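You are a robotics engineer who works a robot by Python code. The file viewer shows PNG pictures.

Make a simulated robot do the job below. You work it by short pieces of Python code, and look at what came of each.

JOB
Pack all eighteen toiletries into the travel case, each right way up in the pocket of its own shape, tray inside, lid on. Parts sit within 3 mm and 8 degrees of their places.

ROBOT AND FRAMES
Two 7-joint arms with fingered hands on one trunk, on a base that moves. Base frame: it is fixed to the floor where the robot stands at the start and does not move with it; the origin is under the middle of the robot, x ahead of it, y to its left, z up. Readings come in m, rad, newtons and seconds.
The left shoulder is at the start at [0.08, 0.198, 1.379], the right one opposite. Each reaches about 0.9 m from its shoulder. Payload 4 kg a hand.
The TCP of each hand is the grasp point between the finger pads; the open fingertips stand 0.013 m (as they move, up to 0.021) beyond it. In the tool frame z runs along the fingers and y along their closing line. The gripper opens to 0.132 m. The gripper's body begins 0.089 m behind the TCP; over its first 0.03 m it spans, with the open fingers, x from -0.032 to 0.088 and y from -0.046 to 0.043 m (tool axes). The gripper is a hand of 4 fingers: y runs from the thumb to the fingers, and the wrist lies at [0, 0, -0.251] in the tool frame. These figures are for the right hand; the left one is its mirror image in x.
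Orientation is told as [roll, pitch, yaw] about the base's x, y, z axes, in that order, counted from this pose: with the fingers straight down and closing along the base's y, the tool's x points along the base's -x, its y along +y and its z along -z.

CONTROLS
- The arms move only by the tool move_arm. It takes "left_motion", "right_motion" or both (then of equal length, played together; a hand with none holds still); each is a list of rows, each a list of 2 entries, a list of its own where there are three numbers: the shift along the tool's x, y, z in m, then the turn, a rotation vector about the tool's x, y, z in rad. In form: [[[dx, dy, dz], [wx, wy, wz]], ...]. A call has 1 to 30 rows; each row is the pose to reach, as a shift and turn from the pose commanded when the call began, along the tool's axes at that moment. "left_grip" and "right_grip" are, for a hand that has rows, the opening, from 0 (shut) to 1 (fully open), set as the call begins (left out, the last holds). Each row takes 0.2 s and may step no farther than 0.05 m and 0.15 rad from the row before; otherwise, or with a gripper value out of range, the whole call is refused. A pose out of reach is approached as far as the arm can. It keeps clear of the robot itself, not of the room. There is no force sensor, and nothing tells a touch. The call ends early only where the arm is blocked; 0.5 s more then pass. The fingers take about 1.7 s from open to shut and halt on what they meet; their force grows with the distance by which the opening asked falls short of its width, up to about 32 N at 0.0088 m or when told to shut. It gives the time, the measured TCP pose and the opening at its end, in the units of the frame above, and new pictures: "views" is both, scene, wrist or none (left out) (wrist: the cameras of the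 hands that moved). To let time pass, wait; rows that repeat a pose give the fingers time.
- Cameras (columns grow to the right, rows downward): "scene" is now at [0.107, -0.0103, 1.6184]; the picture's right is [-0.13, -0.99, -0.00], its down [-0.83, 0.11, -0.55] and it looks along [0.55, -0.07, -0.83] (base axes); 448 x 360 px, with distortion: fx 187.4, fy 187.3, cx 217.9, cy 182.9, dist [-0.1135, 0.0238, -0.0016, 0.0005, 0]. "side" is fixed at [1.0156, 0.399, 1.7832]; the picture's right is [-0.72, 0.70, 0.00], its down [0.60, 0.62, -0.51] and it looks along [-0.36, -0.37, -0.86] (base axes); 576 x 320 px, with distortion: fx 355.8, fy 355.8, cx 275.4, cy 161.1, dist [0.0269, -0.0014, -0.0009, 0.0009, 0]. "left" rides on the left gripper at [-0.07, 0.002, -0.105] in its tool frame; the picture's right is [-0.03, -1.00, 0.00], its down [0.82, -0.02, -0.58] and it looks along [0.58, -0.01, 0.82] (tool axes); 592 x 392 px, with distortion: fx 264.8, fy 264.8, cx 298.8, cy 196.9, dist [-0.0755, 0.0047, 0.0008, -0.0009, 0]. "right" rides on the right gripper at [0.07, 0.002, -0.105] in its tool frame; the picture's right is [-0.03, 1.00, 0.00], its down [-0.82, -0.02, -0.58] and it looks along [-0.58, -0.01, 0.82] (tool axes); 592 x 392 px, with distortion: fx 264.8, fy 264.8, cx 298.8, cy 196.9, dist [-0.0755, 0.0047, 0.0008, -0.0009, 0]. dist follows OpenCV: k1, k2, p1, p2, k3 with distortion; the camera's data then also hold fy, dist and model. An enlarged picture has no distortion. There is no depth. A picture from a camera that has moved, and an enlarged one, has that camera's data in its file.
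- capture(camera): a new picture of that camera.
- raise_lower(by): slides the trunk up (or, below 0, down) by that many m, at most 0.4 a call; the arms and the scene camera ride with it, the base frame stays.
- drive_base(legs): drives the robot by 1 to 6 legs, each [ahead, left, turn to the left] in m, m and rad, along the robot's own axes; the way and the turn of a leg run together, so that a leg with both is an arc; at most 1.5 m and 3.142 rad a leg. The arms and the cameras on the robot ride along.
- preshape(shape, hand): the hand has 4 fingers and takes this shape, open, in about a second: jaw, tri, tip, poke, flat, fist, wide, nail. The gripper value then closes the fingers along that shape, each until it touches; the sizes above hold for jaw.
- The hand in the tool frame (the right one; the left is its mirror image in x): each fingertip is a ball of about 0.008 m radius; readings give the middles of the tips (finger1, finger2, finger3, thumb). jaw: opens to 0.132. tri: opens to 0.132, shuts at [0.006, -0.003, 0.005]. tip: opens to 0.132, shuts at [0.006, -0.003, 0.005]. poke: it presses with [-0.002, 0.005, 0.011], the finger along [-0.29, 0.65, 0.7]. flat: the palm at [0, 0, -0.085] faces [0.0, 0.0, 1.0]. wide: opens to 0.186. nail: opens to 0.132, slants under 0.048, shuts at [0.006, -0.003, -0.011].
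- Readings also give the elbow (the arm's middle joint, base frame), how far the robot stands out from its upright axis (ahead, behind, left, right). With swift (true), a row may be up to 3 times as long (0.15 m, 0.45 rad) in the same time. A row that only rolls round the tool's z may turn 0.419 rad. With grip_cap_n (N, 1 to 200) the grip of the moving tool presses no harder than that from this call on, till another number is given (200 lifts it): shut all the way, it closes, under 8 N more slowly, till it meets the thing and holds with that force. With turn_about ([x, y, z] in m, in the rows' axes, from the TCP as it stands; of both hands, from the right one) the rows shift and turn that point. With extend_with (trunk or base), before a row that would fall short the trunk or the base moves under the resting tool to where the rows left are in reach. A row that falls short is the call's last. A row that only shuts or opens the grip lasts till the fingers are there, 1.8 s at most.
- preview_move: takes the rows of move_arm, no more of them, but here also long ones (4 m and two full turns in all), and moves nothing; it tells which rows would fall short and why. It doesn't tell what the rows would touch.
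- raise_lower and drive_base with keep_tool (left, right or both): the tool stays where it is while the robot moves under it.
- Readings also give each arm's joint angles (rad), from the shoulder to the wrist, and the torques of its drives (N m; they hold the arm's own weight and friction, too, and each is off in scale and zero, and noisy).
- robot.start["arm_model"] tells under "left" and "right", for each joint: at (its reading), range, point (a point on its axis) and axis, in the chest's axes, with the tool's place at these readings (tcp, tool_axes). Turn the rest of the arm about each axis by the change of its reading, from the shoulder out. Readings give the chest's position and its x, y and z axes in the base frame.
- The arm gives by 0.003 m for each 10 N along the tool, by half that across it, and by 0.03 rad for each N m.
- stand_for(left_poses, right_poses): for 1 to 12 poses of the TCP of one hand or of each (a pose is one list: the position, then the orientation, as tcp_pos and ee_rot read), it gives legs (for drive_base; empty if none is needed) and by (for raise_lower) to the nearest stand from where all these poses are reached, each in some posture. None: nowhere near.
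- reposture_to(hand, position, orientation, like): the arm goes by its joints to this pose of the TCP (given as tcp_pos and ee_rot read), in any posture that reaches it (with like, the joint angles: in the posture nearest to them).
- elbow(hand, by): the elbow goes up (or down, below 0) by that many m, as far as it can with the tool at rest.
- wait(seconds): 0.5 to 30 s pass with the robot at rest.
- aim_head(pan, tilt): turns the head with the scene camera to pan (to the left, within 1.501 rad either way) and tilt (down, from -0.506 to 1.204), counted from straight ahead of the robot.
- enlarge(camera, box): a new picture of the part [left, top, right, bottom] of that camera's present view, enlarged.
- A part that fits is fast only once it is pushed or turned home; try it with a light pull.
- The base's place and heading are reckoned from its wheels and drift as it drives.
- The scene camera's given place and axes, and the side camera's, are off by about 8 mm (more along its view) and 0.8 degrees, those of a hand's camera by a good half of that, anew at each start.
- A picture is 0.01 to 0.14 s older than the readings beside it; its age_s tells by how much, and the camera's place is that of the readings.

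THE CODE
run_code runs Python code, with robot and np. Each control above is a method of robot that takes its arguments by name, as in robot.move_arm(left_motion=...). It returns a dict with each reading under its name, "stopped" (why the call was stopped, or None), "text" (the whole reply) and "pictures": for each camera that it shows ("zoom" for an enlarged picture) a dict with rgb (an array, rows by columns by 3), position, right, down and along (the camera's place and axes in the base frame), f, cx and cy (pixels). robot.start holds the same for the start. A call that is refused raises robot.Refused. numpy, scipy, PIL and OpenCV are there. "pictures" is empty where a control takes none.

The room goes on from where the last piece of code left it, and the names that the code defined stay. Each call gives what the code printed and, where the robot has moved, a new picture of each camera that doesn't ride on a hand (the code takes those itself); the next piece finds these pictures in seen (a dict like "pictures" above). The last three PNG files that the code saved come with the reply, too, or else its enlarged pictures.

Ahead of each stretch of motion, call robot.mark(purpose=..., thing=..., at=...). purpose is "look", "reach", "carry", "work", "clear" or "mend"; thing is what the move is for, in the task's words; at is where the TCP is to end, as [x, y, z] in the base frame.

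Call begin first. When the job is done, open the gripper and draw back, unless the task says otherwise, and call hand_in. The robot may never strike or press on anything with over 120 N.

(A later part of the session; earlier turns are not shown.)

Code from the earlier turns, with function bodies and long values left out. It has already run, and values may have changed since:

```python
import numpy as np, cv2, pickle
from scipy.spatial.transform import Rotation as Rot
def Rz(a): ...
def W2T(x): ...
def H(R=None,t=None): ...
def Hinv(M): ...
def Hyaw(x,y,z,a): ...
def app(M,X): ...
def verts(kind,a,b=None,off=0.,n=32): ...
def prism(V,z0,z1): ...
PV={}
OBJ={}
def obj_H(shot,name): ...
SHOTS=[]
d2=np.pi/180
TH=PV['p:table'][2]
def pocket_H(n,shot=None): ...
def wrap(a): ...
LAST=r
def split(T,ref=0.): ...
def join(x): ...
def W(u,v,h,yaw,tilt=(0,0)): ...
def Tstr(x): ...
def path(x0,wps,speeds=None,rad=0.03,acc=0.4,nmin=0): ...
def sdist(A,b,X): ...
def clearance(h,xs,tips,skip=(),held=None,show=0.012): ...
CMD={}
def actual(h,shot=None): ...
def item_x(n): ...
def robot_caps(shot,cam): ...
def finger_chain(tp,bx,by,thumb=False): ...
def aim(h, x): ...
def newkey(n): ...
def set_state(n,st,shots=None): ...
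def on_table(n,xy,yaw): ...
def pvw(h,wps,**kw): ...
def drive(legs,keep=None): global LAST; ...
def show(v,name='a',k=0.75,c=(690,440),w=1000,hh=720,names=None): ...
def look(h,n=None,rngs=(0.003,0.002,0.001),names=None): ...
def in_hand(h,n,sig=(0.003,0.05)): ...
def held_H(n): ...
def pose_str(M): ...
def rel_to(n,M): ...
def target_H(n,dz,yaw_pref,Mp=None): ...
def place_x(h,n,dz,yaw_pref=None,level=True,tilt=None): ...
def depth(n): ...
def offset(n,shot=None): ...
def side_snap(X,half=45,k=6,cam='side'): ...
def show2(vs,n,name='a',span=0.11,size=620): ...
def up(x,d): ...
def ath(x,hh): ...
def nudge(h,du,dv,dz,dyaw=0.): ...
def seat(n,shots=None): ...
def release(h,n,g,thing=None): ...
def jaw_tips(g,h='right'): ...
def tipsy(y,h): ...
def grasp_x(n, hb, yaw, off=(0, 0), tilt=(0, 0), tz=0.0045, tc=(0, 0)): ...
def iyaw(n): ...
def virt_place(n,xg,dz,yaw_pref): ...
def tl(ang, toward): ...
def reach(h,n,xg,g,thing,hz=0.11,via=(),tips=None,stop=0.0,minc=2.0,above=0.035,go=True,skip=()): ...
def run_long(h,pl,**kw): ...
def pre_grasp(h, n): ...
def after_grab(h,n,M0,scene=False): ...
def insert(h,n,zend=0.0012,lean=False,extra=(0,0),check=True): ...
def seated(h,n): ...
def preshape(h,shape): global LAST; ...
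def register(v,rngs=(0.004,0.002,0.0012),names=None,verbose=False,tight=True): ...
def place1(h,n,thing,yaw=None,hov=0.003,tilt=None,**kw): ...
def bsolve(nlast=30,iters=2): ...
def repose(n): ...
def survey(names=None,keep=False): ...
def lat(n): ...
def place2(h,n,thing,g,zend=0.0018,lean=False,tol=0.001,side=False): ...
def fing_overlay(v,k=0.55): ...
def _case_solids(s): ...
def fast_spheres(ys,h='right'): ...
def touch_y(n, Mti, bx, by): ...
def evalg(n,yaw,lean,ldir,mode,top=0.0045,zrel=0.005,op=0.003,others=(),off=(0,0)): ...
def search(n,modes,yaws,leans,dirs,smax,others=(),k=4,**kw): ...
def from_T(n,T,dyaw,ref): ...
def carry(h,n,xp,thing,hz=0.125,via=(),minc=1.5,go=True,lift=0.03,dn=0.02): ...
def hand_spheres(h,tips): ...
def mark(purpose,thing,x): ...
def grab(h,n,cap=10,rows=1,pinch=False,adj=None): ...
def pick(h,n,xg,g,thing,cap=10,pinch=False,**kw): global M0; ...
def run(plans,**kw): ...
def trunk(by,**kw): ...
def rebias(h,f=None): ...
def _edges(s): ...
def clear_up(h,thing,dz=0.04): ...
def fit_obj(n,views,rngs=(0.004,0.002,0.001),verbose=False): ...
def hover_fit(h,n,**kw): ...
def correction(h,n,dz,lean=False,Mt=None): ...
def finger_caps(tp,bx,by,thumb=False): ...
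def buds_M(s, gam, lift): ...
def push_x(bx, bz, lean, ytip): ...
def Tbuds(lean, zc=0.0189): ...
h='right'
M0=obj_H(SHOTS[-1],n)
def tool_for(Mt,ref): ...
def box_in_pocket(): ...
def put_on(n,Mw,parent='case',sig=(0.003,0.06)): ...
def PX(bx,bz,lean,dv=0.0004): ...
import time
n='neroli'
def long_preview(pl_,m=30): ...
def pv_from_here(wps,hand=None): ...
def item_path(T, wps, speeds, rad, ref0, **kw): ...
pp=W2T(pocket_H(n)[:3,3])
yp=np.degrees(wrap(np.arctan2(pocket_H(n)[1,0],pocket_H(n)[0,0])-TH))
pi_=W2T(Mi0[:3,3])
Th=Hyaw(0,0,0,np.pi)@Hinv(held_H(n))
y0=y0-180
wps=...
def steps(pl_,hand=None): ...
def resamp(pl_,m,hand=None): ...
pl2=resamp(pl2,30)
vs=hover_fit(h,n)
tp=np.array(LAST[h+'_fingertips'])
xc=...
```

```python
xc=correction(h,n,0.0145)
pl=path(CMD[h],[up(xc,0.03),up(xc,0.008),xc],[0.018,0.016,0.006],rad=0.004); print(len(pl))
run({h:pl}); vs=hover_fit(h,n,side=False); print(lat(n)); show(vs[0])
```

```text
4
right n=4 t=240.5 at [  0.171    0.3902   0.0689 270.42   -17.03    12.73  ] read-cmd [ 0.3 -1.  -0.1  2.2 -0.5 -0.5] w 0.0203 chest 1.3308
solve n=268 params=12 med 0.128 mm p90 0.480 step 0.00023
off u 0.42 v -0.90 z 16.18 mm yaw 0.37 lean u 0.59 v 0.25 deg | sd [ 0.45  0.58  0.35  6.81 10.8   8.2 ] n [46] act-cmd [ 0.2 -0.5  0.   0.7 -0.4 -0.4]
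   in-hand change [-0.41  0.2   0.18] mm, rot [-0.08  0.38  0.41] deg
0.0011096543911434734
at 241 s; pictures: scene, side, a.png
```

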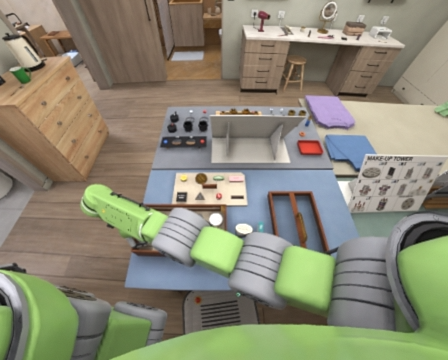

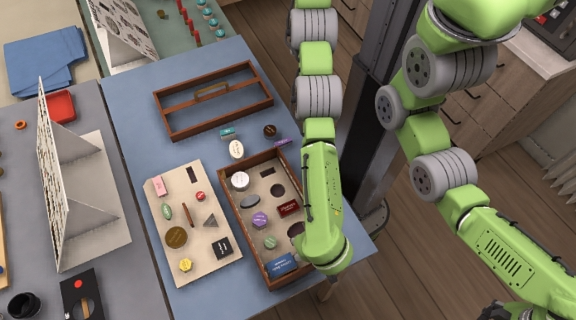

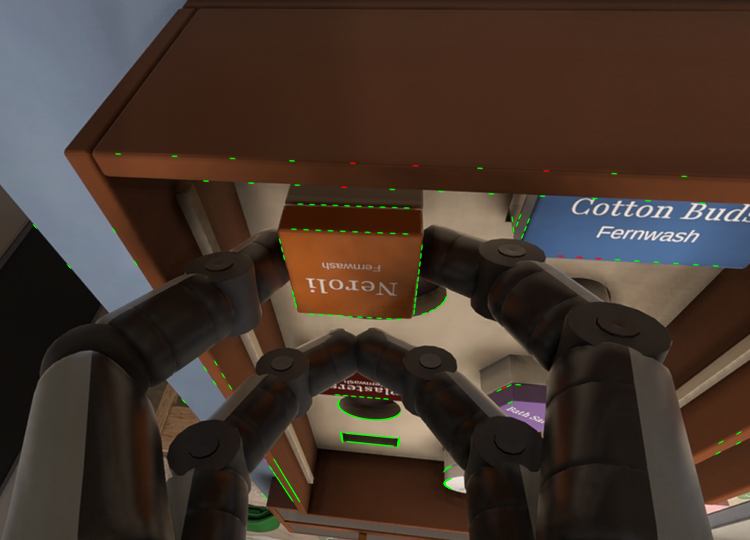

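```python
pl=np.array([nudge(h,-0.15,0.8,-2.5,-0.15),nudge(h,-0.15,0.8,-5.0,-0.15),nudge(h,-0.15,0.8,-7.7,-0.15),nudge(h,-0.15,0.8,-9.8,-0.15)])
run({h:pl}); vs=hover_fit(h,n,side=False); show(vs[0]); print(clearance(h,[actual(h)],np.array(LAST[h+'_fingertips']),show=0.012))
```

```text
right n=4 t=241.6 at [  0.1709   0.391    0.0591 270.27   -17.03    12.73  ] read-cmd [-0.1  0.1  0.6  1.6 -0.5  1.6] w 0.0203 chest 1.3308
solve n=207 params=12 med 0.141 mm p90 0.486 step 0.00001
off u 0.06 v 0.06 z 5.52 mm yaw 0.68 lean u 1.00 v 0.27 deg | sd [ 0.53  0.73  0.44 18.18 12.95 10.32] n [24] act-cmd [ 0.4 -0.3 -0.4  3.7 -1.6  1.5]
   in-hand change [ 0.27  0.02 -0.39] mm, rot [-0.08 -0.32  0.3 ] deg
{'hand:case0': (4.6, 0), 'hand:case4': (9.7, 0)}
at 242 s; pictures: scene, side, a.png
```

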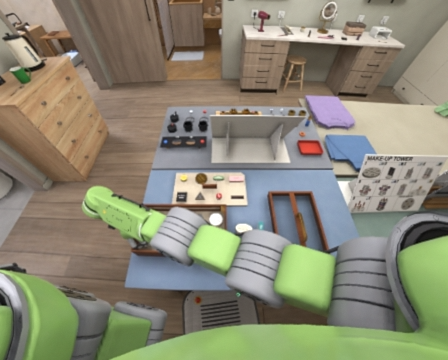

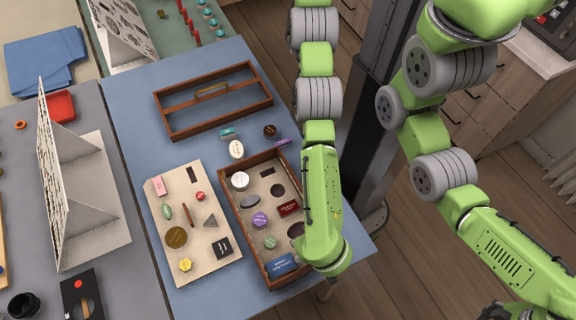

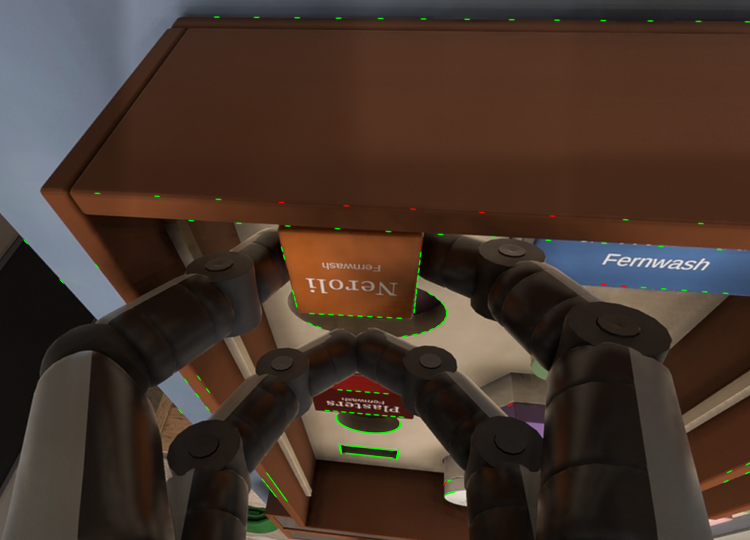

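```python
release(h,n,0.30,'neroli'); clear_up(h,'neroli',0.05)
vs=seated(h,n); show2(vs,n,span=0.14)
```

```text
right n=1 t=243.1 at [  0.1709   0.391    0.0591 270.27   -17.03    12.73  ] read-cmd [0.2 0.2 0.5 0.8 3.6 0.7] w 0.0413 chest 1.3308
[[18.7, 28.7, 5.3], [-17.8, 27.8, 5.9], [-18.7, -28.6, 5.2], [18.4, -28.9, 4.8]]
right n=4 t=244.3 at [  0.1709   0.391    0.1091 270.27   -17.03    12.73  ] read-cmd [ 0.9 -0.7  0.3  2.8  3.1  0.2] w 0.0392 chest 1.3317
nz [-0.1 -0.7  1.  -1.3 -1.1 -0.8] act-cmd [-0.1 -0.8 -0.5  4.   1.6 -0.8]
SEATED? neroli off u -0.13 v -0.19 z 0.53 mm yaw -0.26 lean u -0.49 v 0.51 deg [40, 0]
at 244 s; pictures: scene, side, a.png
```

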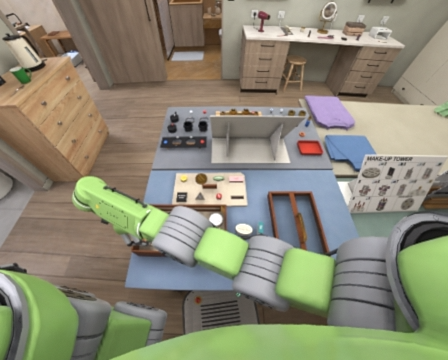

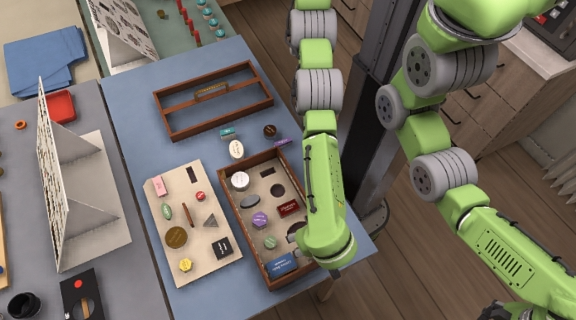

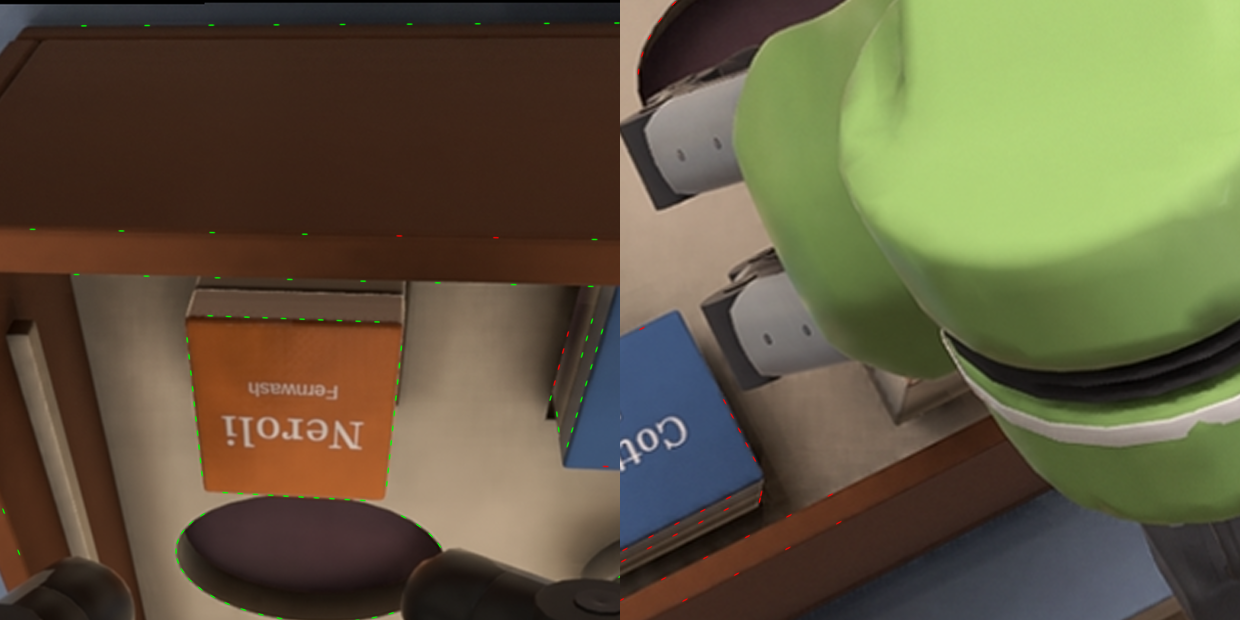

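```python
n='soap'; print(PV['s:soap'],PV['k:soap'],W2T(item_x(n)[0]),iyaw(n))
oth=['neroli','plasters','salts','eyecream','buds']
for top,zrel in[(0.0045,0.003),(0.005,0.005),(0.007,0.005)]:
    for yaw in(0,180):
        for lean,ld in[(0,0),(4,270),(4,0),(8,0),(8,315),(12,0)]:
            e=evalg(n,yaw,lean,ld,'4',top=top,zrel=zrel,op=0.003,others=oth)
            print(top,zrel,yaw,lean,ld,e['c'],e['slope'],e['zs'],e['ys'],{k:float(w) for k,w in e['all'].items()})
```

```text
[ 0.06796068  0.04224576  0.02616435 -0.00046192] [-0.04357725  0.06704951  0.07135967  0.04551074] [0.2245015 0.0250945 0.       ] 79.56389670273167
0.0045 0.003 0 0 0 -3.2 0.0 [21.7 21.7 21.7 21.7] [26. 26. 26. 26.] {7: 5.7, 'neroli': -3.2, 'plasters': 7.2}
0.0045 0.003 0 4 270 -1.8 5.8 [21.7 21.7 18.  18. ] [26. 26. 26. 26.] {7: 1.8, 'neroli': -1.8, 'plasters': 3.5}
0.0045 0.003 0 4 0 -3.2 0.0 [21.7 19.2 19.2 21.7] [26. 26. 26. 26.] {7: 3.1, 'neroli': -3.2, 'plasters': 5.5}
0.0045 0.003 0 8 0 -3.4 0.0 [21.7 16.7 16.7 21.7] [26. 26. 26. 26.] {7: 0.6, 'neroli': -3.4, 'plasters': 4.0}
0.0045 0.003 0 8 315 -3.4 8.1 [21.7 18.1 12.9 16.5] [26.5 26.  26.5 26. ] {7: -3.4, 'neroli': -1.4, 'plasters': -1.1}
0.0045 0.003 0 12 0 -3.2 0.0 [21.7 14.2 14.2 21.7] [26. 26. 26. 26.] {7: -1.8, 'neroli': -3.2, 'plasters': 2.2}
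0.0045 0.003 180 0 0 -3.2 0.0 [21.7 21.7 21.7 21.7] [26. 26. 26. 26.] {7: 5.7, 'neroli': -3.2, 'plasters': 7.2}
0.0045 0.003 180 4 270 -1.8 -5.8 [18.  18.  21.7 21.7] [26. 26. 26. 26.] {7: 1.8, 'neroli': -1.8, 'plasters': 3.5}
0.0045 0.003 180 4 0 -3.2 0.0 [19.2 21.7 21.7 19.2] [26. 26. 26. 26.] {7: 3.1, 'neroli': -3.2, 'plasters': 5.5}
0.0045 0.003 180 8 0 -3.2 0.0 [16.7 21.7 21.7 16.7] [26. 26. 26. 26.] {7: 0.6, 'neroli': -3.2, 'plasters': 4.0}
0.0045 0.003 180 8 315 -3.4 -8.1 [12.9 16.5 21.7 18.1] [26.5 26.  26.5 26. ] {7: -3.4, 'neroli': -1.4, 'plasters': -1.1}
0.0045 0.003 180 12 0 -3.2 0.0 [14.2 21.7 21.7 14.2] [26. 26. 26. 26.] {7: -1.8, 'neroli': -3.2, 'plasters': 2.2}
0.005 0.005 0 0 0 -3.1 0.0 [21.2 21.2 21.2 21.2] [26. 26. 26. 26.] {7: 7.2, 'neroli': -3.1}
0.005 0.005 0 4 270 -1.4 5.8 [21.2 21.2 17.5 17.5] [26. 26. 26. 26.] {7: 3.3, 'neroli': -1.4, 'plasters': 4.4}
0.005 0.005 0 4 0 -3.1 0.0 [21.2 18.7 18.7 21.2] [26. 26. 26. 26.] {7: 4.6, 'neroli': -3.1, 'plasters': 6.5}
0.005 0.005 0 8 0 -3.1 0.0 [21.2 16.2 16.2 21.2] [26. 26. 26. 26.] {7: 2.1, 'neroli': -3.1, 'plasters': 4.8}
0.005 0.005 0 8 315 -1.9 8.1 [21.2 17.6 12.4 16. ] [26.5 26.  26.5 26. ] {7: -1.9, 'neroli': -1.4, 'plasters': -0.0}
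0.005 0.005 0 12 0 -3.2 0.0 [21.2 13.7 13.7 21.2] [26. 26. 26. 26.] {7: -0.3, 'neroli': -3.2, 'plasters': 3.3}
0.005 0.005 180 0 0 -3.1 0.0 [21.2 21.2 21.2 21.2] [26. 26. 26. 26.] {7: 7.2, 'neroli': -3.1}
0.005 0.005 180 4 270 -1.4 -5.8 [17.5 17.5 21.2 21.2] [26. 26. 26. 26.] {7: 3.3, 'neroli': -1.4, 'plasters': 4.4}
0.005 0.005 180 4 0 -3.1 0.0 [18.7 21.2 21.2 18.7] [26. 26. 26. 26.] {7: 4.6, 'neroli': -3.1, 'plasters': 6.5}
0.005 0.005 180 8 0 -3.1 0.0 [16.2 21.2 21.2 16.2] [26. 26. 26. 26.] {7: 2.1, 'neroli': -3.1, 'plasters': 4.8}
0.005 0.005 180 8 315 -1.9 -8.1 [12.4 16.  21.2 17.6] [26.5 26.  26.5 26. ] {7: -1.9, 'neroli': -0.9, 'plasters': -0.0}
0.005 0.005 180 12 0 -3.2 0.0 [13.7 21.2 21.2 13.7] [26. 26. 26. 26.] {7: -0.3, 'neroli': -3.2, 'plasters': 3.3}
0.007 0.005 0 0 0 -3.2 0.0 [19.2 19.2 19.2 19.2] [26. 26. 26. 26.] {7: 5.2, 'neroli': -3.2, 'plasters': 6.8}
0.007 0.005 0 4 270 -1.8 5.8 [19.2 19.2 15.5 15.5] [26. 26. 26. 26.] {7: 1.3, 'neroli': -1.8, 'plasters': 3.2}
0.007 0.005 0 4 0 -3.2 0.0 [19.2 16.7 16.7 19.2] [26. 26. 26. 26.] {7: 2.6, 'neroli': -3.2, 'plasters': 5.2}
0.007 0.005 0 8 0 -3.6 0.0 [19.2 14.2 14.2 19.2] [26. 26. 26. 26.] {7: 0.1, 'neroli': -3.6, 'plasters': 3.8}
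0.007 0.005 0 8 315 -3.9 8.1 [19.2 15.6 10.4 14. ] [26.5 26.  26.5 26. ] {7: -3.9, 'neroli': -1.5, 'plasters': -1.5}
0.007 0.005 0 12 0 -3.2 0.0 [19.2 11.7 11.7 19.2] [26. 26. 26. 26.] {7: -2.3, 'neroli': -3.2, 'plasters': 1.8}
0.007 0.005 180 0 0 -3.2 0.0 [19.2 19.2 19.2 19.2] [26. 26. 26. 26.] {7: 5.2, 'neroli': -3.2, 'plasters': 6.8}
0.007 0.005 180 4 270 -1.8 -5.8 [15.5 15.5 19.2 19.2] [26. 26. 26. 26.] {7: 1.3, 'neroli': -1.8, 'plasters': 3.2}
0.007 0.005 180 4 0 -3.2 0.0 [16.7 19.2 19.2 16.7] [26. 26. 26. 26.] {7: 2.6, 'neroli': -3.2, 'plasters': 5.2}
0.007 0.005 180 8 0 -3.2 0.0 [14.2 19.2 19.2 14.2] [26. 26. 26. 26.] {7: 0.1, 'neroli': -3.2, 'plasters': 3.8}
0.007 0.005 180 8 315 -3.9 -8.1 [10.4 14.  19.2 15.6] [26.5 26.  26.5 26. ] {7: -3.9, 'neroli': -1.5, 'plasters': -1.5}
0.007 0.005 180 12 0 -3.2 0.0 [11.7 19.2 19.2 11.7] [26. 26. 26. 26.] {7: -2.3, 'neroli': -3.2, 'plasters': 1.8}
at 244 s; pictures: none, as the robot has not moved
```

```python
t0=time.time(); res_=[]
for mode in('4','f'):
  for yaw in list(range(-45,46,9))+list(range(135,226,9)):
    for offu in(-0.008,-0.004,0,0.004,0.008) if mode=='4' else (0,):
        for lean,ld in[(0,0),(4,270),(7,270),(6,315),(6,225)]+([(15,0),(15,180),(25,0),(25,180),(15,330),(25,340),(15,210),(25,200)] if mode=='f' else []):
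            try: e=evalg(n,yaw,lean,ld,mode,top=0.0045,zrel=0.006,op=0.002,others=oth,off=(offu,0))
            except Exception as ex: continue
            res_.append((float(e['c']),mode,yaw,offu,lean,ld,float(e['slope']),e['zs'].tolist(),e['ys'].tolist(),e['ft'],{k:float(w) for k,w in e['all'].items()}))
for mode in('4','f'):
    for r_ in sorted([q for q in res_ if q[1]==mode],key=lambda r:-r[0])[:14]: print(r_)
print(time.time()-t0)
```

```text
(3.2, '4', 189, 0, 4, 270, -5.6, [18.0, 17.8, 21.5, 21.7], [28.0, 25.0, 28.0, 25.0], False, {7: 4.5, 'neroli': 3.5, 'plasters': 3.2})
(2.7, '4', 189, -0.004, 4, 270, -6.0, [17.9, 17.9, 21.3, 21.7], [29.0, 23.5, 26.0, 25.5], False, {4: 6.0, 7: 4.4, 'neroli': 2.7, 'plasters': 2.7})
(2.5, '4', 189, 0, 0, 0, 0.0, [21.7, 21.7, 21.7, 21.7], [27.5, 25.0, 27.5, 25.0], False, {'neroli': 2.5, 'plasters': 6.9})
(2.4, '4', 180, -0.008, 4, 270, -5.8, [17.8, 18.1, 21.3, 21.7], [28.0, 23.0, 23.0, 28.0], False, {7: 4.6, 'neroli': 2.4, 'plasters': 4.8})
(1.7, '4', 180, -0.008, 6, 225, -6.8, [17.5, 15.2, 18.6, 21.7], [28.0, 23.0, 22.5, 28.0], False, {4: 6.8, 7: 1.7, 'neroli': 3.0, 'plasters': 2.8})
(1.7, '4', 189, 0, 6, 225, -5.1, [18.4, 15.5, 18.8, 21.7], [27.5, 25.0, 27.5, 25.0], False, {7: 2.3, 'neroli': 4.0, 'plasters': 1.7})
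(1.6, '4', 189, -0.008, 4, 270, -6.0, [17.8, 18.0, 21.1, 21.7], [30.5, 22.0, 24.0, 26.0], False, {0: 5.7, 4: 1.8, 7: 4.2, 'neroli': 1.6, 'plasters': 1.6})
(1.6, '4', 189, -0.004, 6, 315, -6.6, [14.8, 17.5, 21.7, 19.4], [29.5, 23.5, 26.0, 25.5], False, {4: 7.5, 7: 1.6, 'neroli': 2.1, 'plasters': 1.9})
(1.5, '4', 180, -0.008, 7, 270, -10.0, [14.7, 15.4, 21.0, 21.7], [28.5, 23.0, 23.0, 28.5], False, {7: 1.5, 'neroli': 3.2, 'plasters': 1.6})
(1.5, '4', 180, -0.008, 6, 315, -5.5, [15.2, 18.3, 21.7, 19.4], [28.0, 22.5, 23.0, 28.0], False, {7: 2.1, 'neroli': 1.5, 'plasters': 3.0})
(1.5, '4', 189, 0, 6, 315, -6.9, [14.7, 17.2, 21.7, 19.2], [28.0, 25.0, 28.0, 25.0], False, {7: 1.5, 'neroli': 2.9, 'plasters': 2.4})
(1.4, '4', 189, -0.004, 0, 0, 0.0, [21.7, 21.7, 21.7, 21.7], [29.0, 23.5, 26.0, 25.5], False, {4: 6.0, 'neroli': 1.4, 'plasters': 6.0})
(1.4, '4', 189, 0.004, 4, 270, -5.4, [18.3, 17.9, 21.7, 21.7], [26.0, 25.5, 29.0, 23.5], False, {7: 4.5, 'neroli': 1.4, 'plasters': 2.8})
(1.3, '4', 180, -0.008, 0, 0, 0.0, [21.7, 21.7, 21.7, 21.7], [28.0, 22.5, 22.5, 28.0], False, {'neroli': 1.3})
(2.5, 'f', 180, 0, 25, 0, 0.0, [21.7, 21.7], [29.0, 8.0, 8.0, 29.0], False, {0: 7.7, 4: 2.7, 'neroli': 2.5, 'plasters': 7.2})
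(0.6, 'f', 180, 0, 15, 0, 0.0, [21.7, 21.7], [29.0, 14.0, 14.0, 29.0], True, {0: 5.6, 4: 0.6, 'neroli': 3.1, 'plasters': 7.6})
(-0.2, 'f', 180, 0, 15, 330, -10.1, [14.2, 21.7], [29.0, 15.5, 16.5, 29.0], True, {0: 4.8, 4: -0.2, 7: 0.9, 'neroli': 6.2, 'plasters': 0.6})
(-0.3, 'f', 9, 0, 7, 270, 9.4, [21.7, 14.6], [29.5, 12.0, 17.5, 29.5], True, {7: 1.3, 'neroli': -0.3, 'plasters': 6.7})
(-0.5, 'f', 0, 0, 7, 270, 9.6, [21.7, 14.6], [29.0, 15.0, 15.0, 29.0], True, {7: 1.3, 'neroli': -0.5, 'plasters': 3.5})
(-0.5, 'f', 0, 0, 15, 210, 10.1, [21.7, 14.2], [29.0, 16.5, 15.5, 29.0], True, {7: 0.9, 'neroli': -0.5, 'plasters': 6.1})
(-0.5, 'f', 9, 0, 15, 210, 7.3, [21.7, 16.3], [29.0, 13.0, 18.0, 29.0], True, {7: 3.1, 'neroli': -0.5, 'plasters': 7.7})
(-0.6, 'f', 18, 0, 25, 200, 1.2, [21.7, 20.8], [29.5, 8.0, 8.0, 29.5], False, {0: 4.0, 7: 7.8, 'neroli': -0.6})
(-0.6, 'f', 180, 0, 6, 315, -5.8, [17.4, 21.7], [29.0, 15.0, 15.0, 29.0], True, {0: 4.4, 4: -0.6, 7: 4.2, 'neroli': 5.1, 'plasters': 3.9})
(-0.7, 'f', 0, 0, 25, 200, 11.3, [21.7, 13.3], [29.0, 12.5, 15.5, 29.0], True, {7: -0.0, 'neroli': -0.7, 'plasters': 4.9})
(-0.8, 'f', 9, 0, 25, 200, 6.4, [21.7, 17.0], [29.0, 8.0, 14.5, 29.0], True, {7: 3.8, 'neroli': -0.8, 'plasters': 7.5})
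(-1.1, 'f', 180, 0, 0, 0, 0.0, [21.7, 21.7], [29.0, 15.0, 15.0, 29.0], True, {0: 3.1, 4: -1.1, 'neroli': 3.5, 'plasters': 7.8})
(-1.1, 'f', 180, 0, 25, 340, -11.3, [13.3, 21.7], [29.0, 15.5, 12.5, 29.0], True, {0: 6.4, 4: 1.4, 7: -0.0, 'neroli': 6.4, 'plasters': -1.1})
(-1.2, 'f', -9, 0, 6, 225, 6.7, [21.7, 16.8], [29.0, 18.0, 12.0, 29.0], True, {7: 3.6, 'neroli': -1.2, 'plasters': 1.0})
9.327531337738037
at 244 s; pictures: none, as the robot has not moved
```

```python
for yaw in(186,188,190,192,194):
    for lean in(0,2.5,4):
        e=evalg(n,yaw,lean,270,'4',top=0.0048,zrel=0.0055,op=0.002,others=oth)
        print(yaw,lean,e['c'],e['zs'],e['ys'],{k:float(w) for k,w in e['all'].items()})
es=evalg(n,190,2.5,270,'4',top=0.0048,zrel=0.0055,op=0.002,others=oth); Ts=es['T']
for dyaw,ref in[(iyaw(n),270),(iyaw(n)-180,90)]:
    xg=from_T(n,Ts,dyaw,ref); print(Tstr(xg))
    for y in(0.031,0.033): print(y,clearance(h,[up(xg,z) for z in np.linspace(0,0.06,13)],tipsy(y,h),show=0.012))
```

```text
186 0 0.5 [21.4 21.4 21.4 21.4] [27. 25. 27. 25.] {7: 7.9, 'neroli': 0.5, 'plasters': 7.3}
186 2.5 1.3 [19.1 19.  21.3 21.4] [27. 25. 27. 25.] {7: 5.3, 'neroli': 1.3, 'plasters': 5.1}
186 4 1.9 [17.7 17.6 21.2 21.4] [27.  25.5 27.  25.5] {7: 3.8, 'neroli': 1.9, 'plasters': 3.5}
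188 0 1.7 [21.4 21.4 21.4 21.4] [27.5 25.  27.5 25. ] {7: 7.9, 'neroli': 1.7, 'plasters': 6.6}
188 2.5 2.5 [19.1 19.  21.3 21.4] [27.5 25.  27.5 25. ] {7: 5.3, 'neroli': 2.5, 'plasters': 4.6}
188 4 2.9 [17.7 17.6 21.2 21.4] [27.5 25.  27.5 25. ] {7: 3.7, 'neroli': 3.0, 'plasters': 2.9}
190 0 1.6 [21.4 21.4 21.4 21.4] [28.  24.5 28.  24.5] {7: 7.9, 'neroli': 1.6, 'plasters': 5.9}
190 2.5 2.7 [19.1 19.  21.2 21.4] [28.  24.5 28.  24.5] {7: 5.2, 'neroli': 2.7, 'plasters': 3.9}
190 4 2.4 [17.8 17.6 21.2 21.4] [28.  24.5 28.  24.5] {7: 3.7, 'neroli': 3.2, 'plasters': 2.4}
192 0 1.0 [21.4 21.4 21.4 21.4] [28.5 24.5 28.5 24.5] {4: 7.9, 7: 7.9, 'neroli': 1.0, 'plasters': 5.3}
192 2.5 1.9 [19.1 18.9 21.2 21.4] [28.5 24.5 28.5 24.5] {4: 7.9, 7: 5.2, 'neroli': 1.9, 'plasters': 3.2}
192 4 2.0 [17.7 17.5 21.1 21.4] [28.5 24.5 28.5 24.5] {4: 7.9, 7: 3.6, 'neroli': 2.5, 'plasters': 2.0}
194 0 0.4 [21.4 21.4 21.4 21.4] [29. 24. 29. 24.] {4: 6.4, 7: 7.9, 'neroli': 0.4, 'plasters': 4.8}
194 2.5 1.2 [19.1 19.  21.2 21.4] [29. 24. 29. 24.] {4: 6.4, 7: 5.1, 'neroli': 1.2, 'plasters': 2.6}
194 4 1.6 [17.8 17.5 21.1 21.4] [29. 24. 29. 24.] {4: 6.4, 7: 3.5, 'neroli': 1.7, 'plasters': 1.6}
[  0.2247   0.0251   0.0252 269.56     1.2      2.19  ]
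0.031 {'hand:table': (10.7, 0), 'hand:soap': (2.8, 0)}
0.033 {'hand:table': (10.6, 0), 'hand:soap': (4.7, 0)}
[ 0.2243  0.0251  0.0252 89.56   -1.2    -2.19  ]
0.031 {'hand:table': (10.7, 0), 'hand:soap': (2.8, 0)}
0.033 {'hand:table': (10.6, 0), 'hand:soap': (4.7, 0)}
at 244 s; pictures: none, as the robot has not moved
```

```python
es=evalg(n,189,3,270,'4',top=0.0048,zrel=0.0055,op=0.002,others=oth); Ts=es['T']; print(es['c'],es['all'])
cz=LAST['chest position'][2]; print(cz)
for sz in(1.36,1.38,1.40,1.42):
    d=sz-cz
    def E(u,v,hh,yaw): return W(u,v,hh-d,yaw)
    print('chest',sz)
    st=[W(0.25,0.3,0.12,200)]
    print(' soap',pv_from_here(st+[E(0.2245,0.025,0.12,89),E(0.2245,0.025,0.025,89)])[:150])
    print(' floss',pv_from_here(st+[E(0.226,-0.042,0.12,0),E(0.226,-0.042,0.035,-7),E(0.226,-0.042,0.125,0),E(0.17,0.139,0.125,0),E(0.17,0.139,0.045,0)])[:150])
    print(' wax',pv_from_here(st+[E(0.2,0.1,0.12,60),E(0.1,0.006,0.12,30),E(0.1,0.006,0.025,30),E(0.1,0.006,0.12,30),E(0.17,0.206,0.12,0),E(0.17,0.206,0.035,0)])[:150])
    print(' pins',pv_from_here(st+[E(0.2,0.1,0.12,60),E(0.081,0.061,0.11,0),E(0.081,0.061,0.022,0),E(0.081,0.061,0.11,0),E(0.379,0.042,0.11,90),E(0.379,0.042,0.03,90)])[:150])
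```

```text
3.1 {7: np.float64(4.7), 'neroli': np.float64(3.1), 'plasters': np.float64(3.7)}
1.3317
chest 1.36
 soap every row is in reach
 floss every row is in reach
 wax every row is in reach
 pins every row is in reach
chest 1.38
 soap every row is in reach
 floss every row is in reach
 wax every row is in reach
 pins every row is in reach
chest 1.4
 soap every row is in reach
 floss every row is in reach
 wax every row is in reach
 pins every row is in reach
chest 1.42
 soap every row is in reach
 floss every row is in reach
 wax every row is in reach
 pins every row is in reach
at 244 s; pictures: scene, side
```

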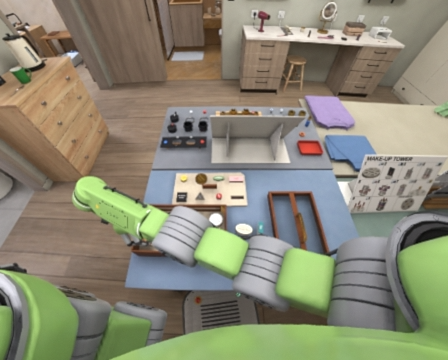

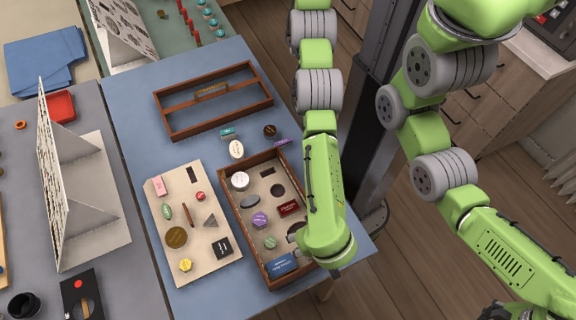

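```python
n='soap'; xg=from_T(n,Ts,iyaw(n)-180,90); print(Tstr(xg))
mark('reach','soap',xg)
trunk(0.05)
gs=(0.0335-0.008)/0.066
v=look(h); rebias(h,0.35)
x0=CMD[h].copy()
wps=[W(0.215,0.06,0.11,100,xg[4:]),up(xg,0.04),xg]
pl=path(x0,wps,[0.045,0.03,0.014],[0.04,0.015]); print(len(pl),clearance(h,pl,tipsy(0.0335,h),show=0.015))
print(long_preview(pl,min(30,len(pl))).split('\n')[0])
for x in pl[::3]: print(Tstr(x))
```

```text
[ 0.2242  0.0251  0.0249 88.56   -1.44   -2.63  ]
left read-cmd [-1.1 -0.3  3.6  1.6  2.   0.4]
right read-cmd [ 0.9 -0.5 -0.1  3.1  0.6 -1.2]
trunk 0.04909999999999992 None [0.3564, 0.087, 1.3808]
nz [-0.4 -0.5 -0.4  1.  -1.1 -0.5] act-cmd [ 0.4 -0.6  0.5  3.4 -0.1  0.2]
rebias [ 0.2 -0.4 -0.2  0.4  0.5  0.1] rms 0.41
28 {'hand:table': (10.0, 27), 'hand:soap': (5.4, 26)}
every row is in reach
[  0.1717   0.3868   0.1574 268.3    -16.82    12.57  ]
[  0.1767   0.3492   0.1519 248.94   -15.05    10.83  ]
[  0.1827   0.3038   0.1453 225.56   -12.92     8.71  ]
[  0.1887   0.2584   0.1388 202.18   -10.78     6.6   ]
[  0.1947   0.213    0.1322 178.8     -8.64     4.49  ]
[  0.2007   0.1676   0.1256 155.42    -6.5      2.38  ]
[  0.2068   0.1222   0.119  132.04    -4.37     0.26  ]
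[  0.2131   0.0761   0.1102 108.65    -2.28    -1.8   ]
[ 0.2237  0.0272  0.0635 89.24   -1.44   -2.63  ]
[ 0.2242  0.0251  0.0249 88.56   -1.44   -2.63  ]
at 246 s; pictures: scene, side, 1781_zoom.png, 1782_zoom.png, 1783_zoom.png
```

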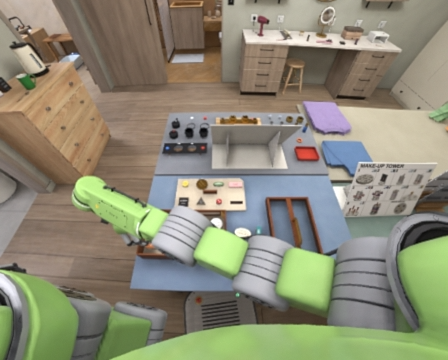

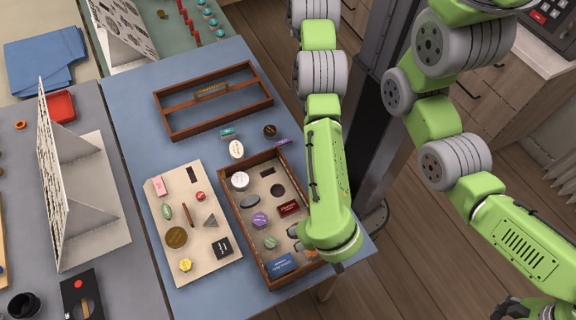

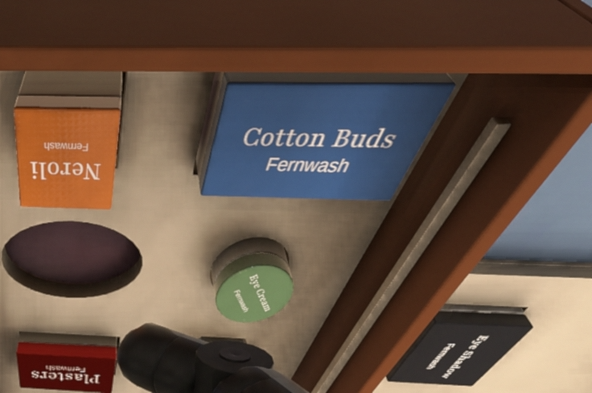

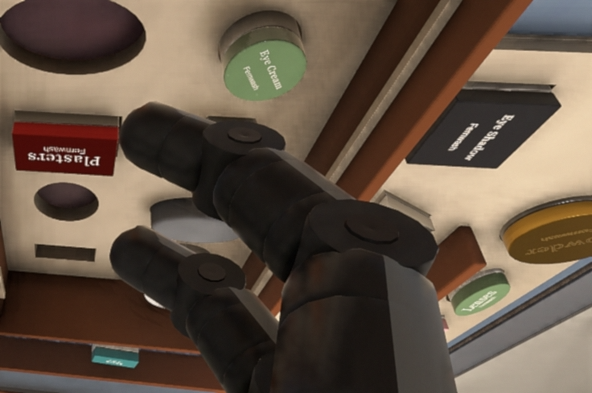

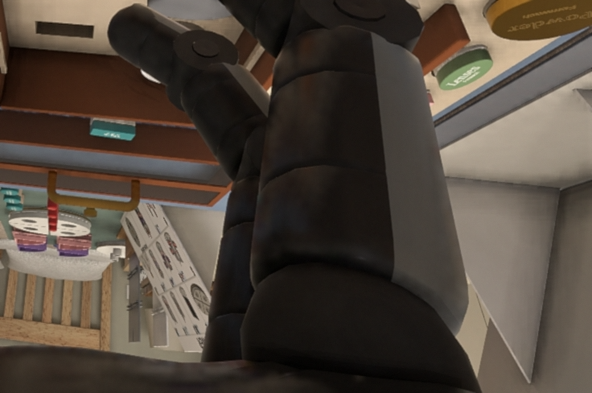

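```python
def finish_pick(h,n,xg,cap=10,pinch=False):
    global M0
    v,ok=pre_grasp(h,n); vs=[v]
    e=(actual(h)-xg); print('grasp error',(e*1000).round(1))
    if ok and np.abs(e[:3]).max()<0.004:
        M0=obj_H(SHOTS[-1],n); adj=None
        if abs(e[2])>0.0007 or np.abs(e[:2]).max()>0.0012: adj=-np.r_[e[:3]*0.8,0,0,0]
        grab(h,n,cap=cap,rows=13 if pinch else (1 if adj is None else 8),pinch=pinch,adj=adj); vs=after_grab(h,n,M0)
        t_=np.array(LAST[h+'_fingertips']); Mi=Hinv(held_H(n)); A,b=prism(verts(OBJ[n].kind,*PV['s:'+n][:2],n=48),0,PV['s:'+n][2]); Pl=app(Mi,t_)
        print('pad press',((0.008-sdist(A,b,Pl))*1000).round(1),'ball heights',(Pl[:,2]*1000).round(1))
    else: ok=False
    return vs,ok
run({h:pl},grip={h:gs})
vs,ok=finish_pick(h,n,xg,cap=10); print(ok); show2(vs,n)
if ok: print(pose_str(held_H(n)))
```

```text
right n=28 t=252.2 at [ 0.2242  0.0251  0.0249 88.56   -1.44   -2.63  ] read-cmd [-1.2 -0.5  1.6  0.5 -0.8 -0. ] w 0.0509 chest 1.3875
nz [-0.2 -0.8 -0.1  0.1  1.7  1.9] act-cmd [-0.4 -0.6  1.7 -1.4 -2.5  0.4] item in tool [-0.9  1.  26.6]
item edges fit 45 of 47
grasp error [-0.4 -0.6  1.7 -1.4 -2.1  0.3]
right n=8 t=253.8 at [ 0.2244  0.0257  0.0236 88.56   -1.44   -2.63  ] read-cmd [-1.9  0.4  1.   0.5 -0.8 -0. ] w 0.0328 chest 1.3874
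[[17.8, 25.1, 4.6], [-17.9, 22.9, 4.7], [-18.2, -25.8, 5.4], [18.8, -23.8, 5.4]]
nz [ 0.  -1.3 -0.3 -0.1  1.7  1.9] act-cmd [-0.7 -0.1  1.4 -1.4 -2.4  0.7]
moved by [-0.17  0.23  0.26] mm, rot [-0.05 -0.05  2.18] deg [0.2 0.2 0.2 9.6 6.  6.6] n [41, 22]
pad press [2.2 1.9 1.8 1.5] ball heights [19.1 18.7 20.4 20.8]
True
[ 0.14  0.72 24.73] mm, rot [-10.55 179.15  -4.62] deg
at 254 s; pictures: scene, side, a.png
```

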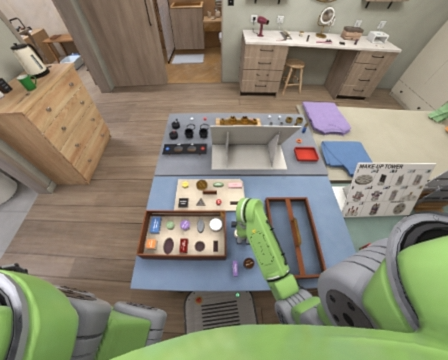

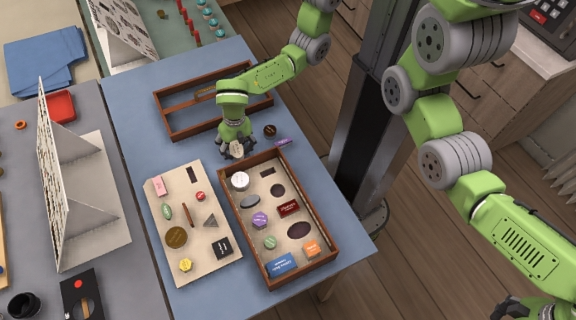

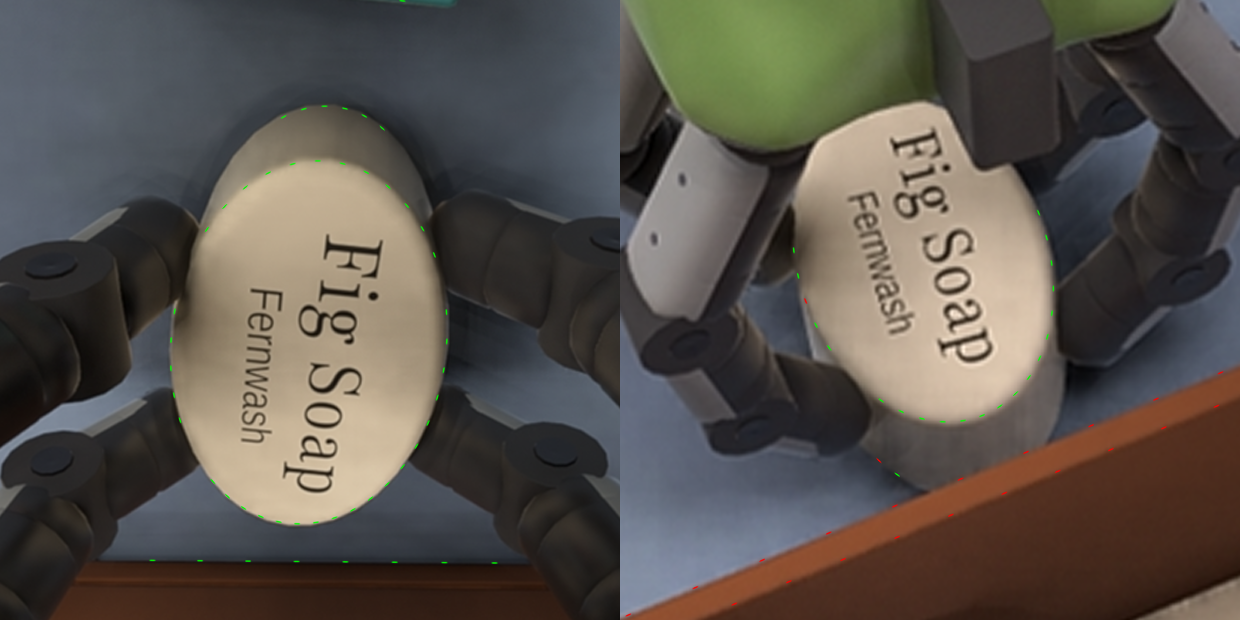

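```python
rebias(h)
xp=place_x(h,n,0.035,TH+189*d2); xp[3]+=1.5*d2; print(Tstr(xp))
x0=CMD[h].copy(); wps=[ath(x0,0.115),ath(xp,0.118),xp]; wps[0][3]+=6*d2; wps[1][3]-=3*d2
pl=path(x0,wps,[0.03,0.045,0.02],[0.02,0.022]); print(len(pl),clearance(h,pl,np.array(LAST[h+'_fingertips']),held=n,show=0.015))
mark('carry','soap',up(xp,-0.03)); run({h:pl}); vs=hover_fit(h,n); print(pose_str(held_H(n)),LAST['right_fingertips']); show2(vs,n,span=0.16)
```

```text
rebias [-0.3 -0.1  0.6 -1.1 -0.  -0.6] rms 0.42
[  0.1699   0.3397   0.068  188.33     2.73    -1.22  ]
18 {'hand:case4': (14.7, 17), 'held:table': (8.5, 0), 'held:case0': (14.0, 17), 'held:case4': (9.5, 16)}
right n=18 t=257.8 at [  0.1699   0.3397   0.068  188.33     2.73    -1.22  ] read-cmd [-0.5  0.2  1.   1.3 -1.6  0. ] w 0.0328 chest 1.3896
solve n=515 params=12 med 0.161 mm p90 0.421 step 0.00004
off u 0.55 v 0.32 z 36.34 mm yaw 1.61 lean u -0.02 v -0.56 deg | sd [0.23 0.22 0.29 9.93 5.66 6.81] n [41, 17] act-cmd [ 0.1  0.   0.9  0.3 -0.2  1.2]
   in-hand change [-0.52 -0.25  0.48] mm, rot [-0.6   0.02  0.09] deg
[ 0.69  0.51 24.27] mm, rot [-10.41 179.24  -3.68] deg [[0.0178, 0.0251, 0.0046], [-0.0179, 0.0229, 0.0047], [-0.0182, -0.0258, 0.0054], [0.0188, -0.0238, 0.0054]]
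at 258 s; pictures: scene, side, a.png
```

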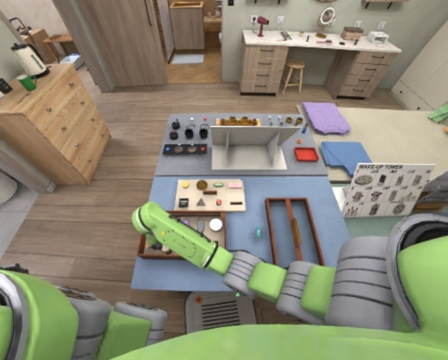

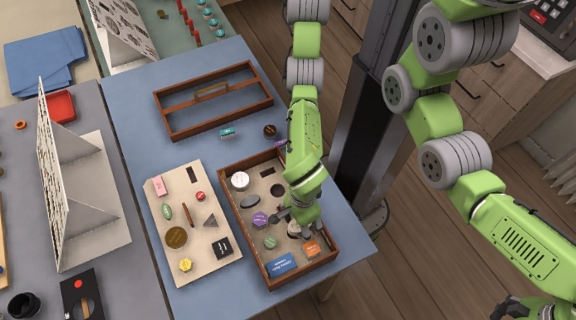

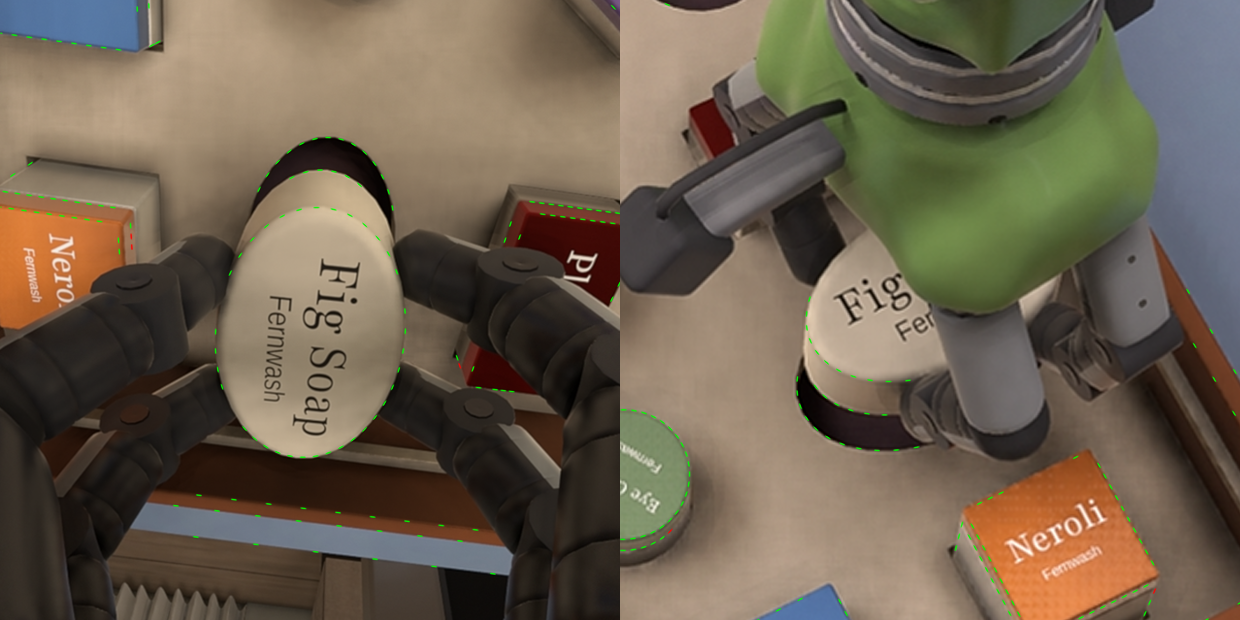

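```python
for m in('neroli','plasters','buds'):
    fit_obj(m,vs,(0.002,0.001,0.001)); print(m,offset(m))
show2(vs,n,span=0.16)
e=actual(h)-CMD[h]; tp=np.array(LAST[h+'_fingertips'])
for dyw in(0,1.5,2.5):
  for dv in(0,-0.0006):
    Mt=target_H(n,0,actual(h)[3]); 
    s='dyaw %.1f dv %.1f'%(dyw,dv*1000)
    for dz in(0.007,0.005):
        Mt2=H(None,Rz(TH)@[0,dv,dz])@Mt@Hyaw(0,0,0,dyw*d2); xc=correction(h,n,0,Mt=Mt2)
        xs=[up(xc+e,z) for z in np.arange(0,0.03,0.002)]
        s+=' | dz %.3f %s open %s'%(dz,{k[5:]:w[0] for k,w in clearance(h,xs,tp,show=0.008).items()},{k[5:]:w[0] for k,w in clearance(h,xs,tipsy(0.029,h),skip=('soap',),show=0.008).items()})
    print(s)
```

```text
neroli off u -0.28 v -0.40 z -0.38 mm yaw -0.26 lean u -0.42 v -0.13 deg
plasters off u -0.21 v -0.24 z 0.17 mm yaw 0.37 lean u -0.10 v 0.00 deg
buds off u 0.87 v 0.17 z -0.14 mm yaw -0.02 lean u 0.16 v -0.30 deg
dyaw 0.0 dv 0.0 | dz 0.007 {'neroli': 4.5, 'case7': 6.2} open {'plasters': 4.9, 'neroli': 2.5, 'case7': 5.6} | dz 0.005 {'plasters': 6.9, 'neroli': 4.2, 'case7': 4.2} open {'plasters': 3.3, 'neroli': 2.0, 'case7': 3.6}
dyaw 0.0 dv -0.6 | dz 0.007 {'plasters': 7.9, 'neroli': 5.1, 'case7': 6.2} open {'plasters': 4.5, 'neroli': 3.0, 'case7': 5.6} | dz 0.005 {'plasters': 6.5, 'neroli': 4.8, 'case7': 4.2} open {'plasters': 2.9, 'neroli': 2.5, 'case7': 3.6}
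dyaw 1.5 dv 0.0 | dz 0.007 {'neroli': 5.5, 'case7': 6.2} open {'plasters': 4.6, 'neroli': 3.6, 'case7': 5.6} | dz 0.005 {'plasters': 6.6, 'neroli': 5.2, 'case7': 4.2} open {'plasters': 3.1, 'neroli': 3.1, 'case7': 3.6}
dyaw 1.5 dv -0.6 | dz 0.007 {'plasters': 7.6, 'neroli': 6.0, 'case7': 6.2} open {'plasters': 4.3, 'neroli': 4.0, 'case7': 5.6} | dz 0.005 {'plasters': 6.3, 'neroli': 5.7, 'case7': 4.2} open {'plasters': 2.7, 'neroli': 3.6, 'case7': 3.6}
dyaw 2.5 dv 0.0 | dz 0.007 {'plasters': 7.9, 'neroli': 6.2, 'case7': 6.2} open {'plasters': 4.5, 'neroli': 3.9, 'case7': 5.6} | dz 0.005 {'plasters': 6.5, 'neroli': 5.8, 'case7': 4.2} open {'plasters': 2.9, 'neroli': 3.2, 'case7': 3.6}
dyaw 2.5 dv -0.6 | dz 0.007 {'plasters': 7.4, 'neroli': 6.7, 'case7': 6.2} open {'plasters': 4.1, 'neroli': 4.5, 'case7': 5.6} | dz 0.005 {'plasters': 6.2, 'neroli': 6.2, 'case7': 4.2} open {'plasters': 2.5, 'neroli': 3.8, 'case7': 3.6}
at 258 s; pictures: a.png
```

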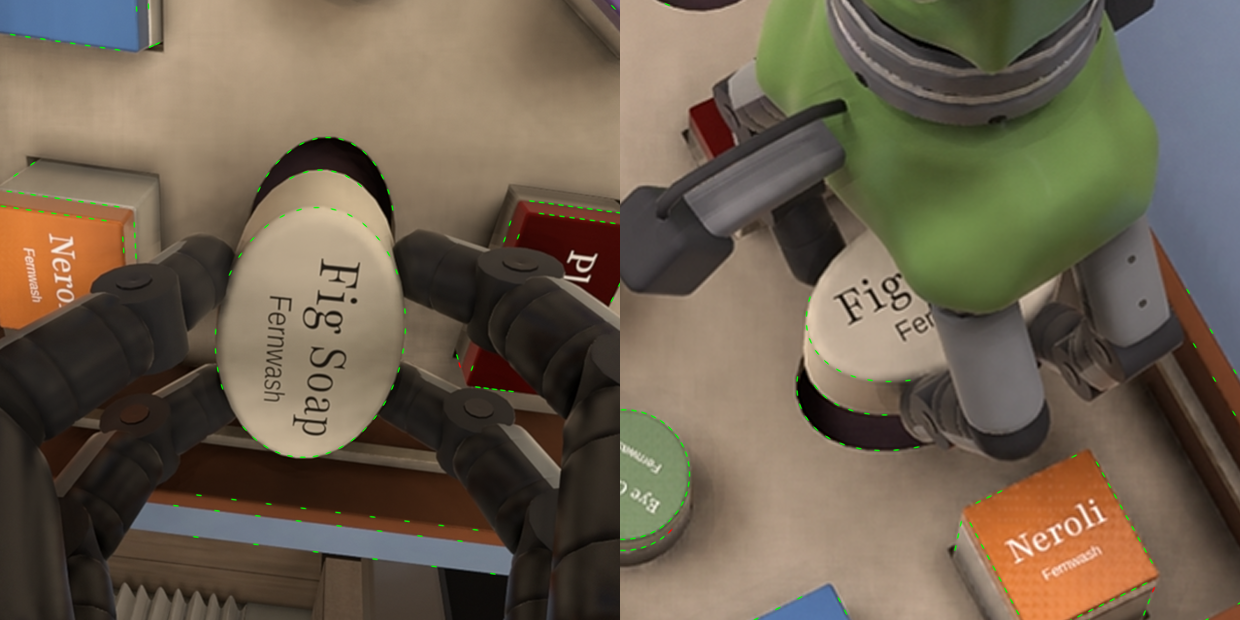

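```python
def Mtg(dz,du=0,dv=0,dyw=0): return H(None,Rz(TH)@[du,dv,dz])@target_H(n,0,actual(h)[3])@Hyaw(0,0,0,dyw*d2)
xc=correction(h,n,0,Mt=Mtg(0.0142,0,-0.0002,1.0))
run({h:path(CMD[h],[up(xc,0.007),xc],[0.012,0.006],rad=0.003)}); vs=hover_fit(h,n,side=False)
D=Hinv(Mtg(0))@obj_H(SHOTS[-1],n)
if np.hypot(D[0,3],D[1,3])<0.0012:
    xc=correction(h,n,0,Mt=Mtg(0.0052,0,-0.0002,1.0))
    run({h:np.array([CMD[h]+(xc-CMD[h])*np.array([a,a,b,a,a,a]) for a,b in[(1,0.3),(1,0.65),(1,1)]])}); vs=hover_fit(h,n,side=False)
show2(vs,n,span=0.16)
```

```text
right n=3 t=258.7 at [  0.1693   0.3392   0.0459 187.72     2.73    -1.22  ] read-cmd [-0.5  0.1  0.6 -0.1 -2.7  0.7] w 0.0328 chest 1.3895
solve n=224 params=12 med 0.135 mm p90 0.354 step 0.00012
off u -0.10 v -0.39 z 14.19 mm yaw 1.04 lean u -0.02 v -0.55 deg | sd [ 0.26  0.27  0.32 12.55  6.23  7.78] n [42] act-cmd [-0.2 -0.1  0.7  0.1 -1.   0.5]
   in-hand change [-0.08 -0.02  0.13] mm, rot [-0.02 -0.03  0.05] deg
right n=3 t=259.6 at [  0.1694   0.3394   0.0369 187.69     2.73    -1.22  ] read-cmd [ 0.7 -1.1 -0.3  0.5 -2.7  0.7] w 0.0328 chest 1.3895
solve n=197 params=12 med 0.168 mm p90 0.400 step 0.00012
off u -0.28 v -0.19 z 3.84 mm yaw 1.15 lean u 0.43 v -0.53 deg | sd [ 0.49  0.42  0.5  18.85  9.24 10.69] n [34] act-cmd [-0.  -0.2 -0.1  2.6 -1.9 -0.2]
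   in-hand change [ 0.53 -0.06 -0.51] mm, rot [-0.02 -0.51 -0.  ] deg
at 260 s; pictures: scene, side, a.png
```

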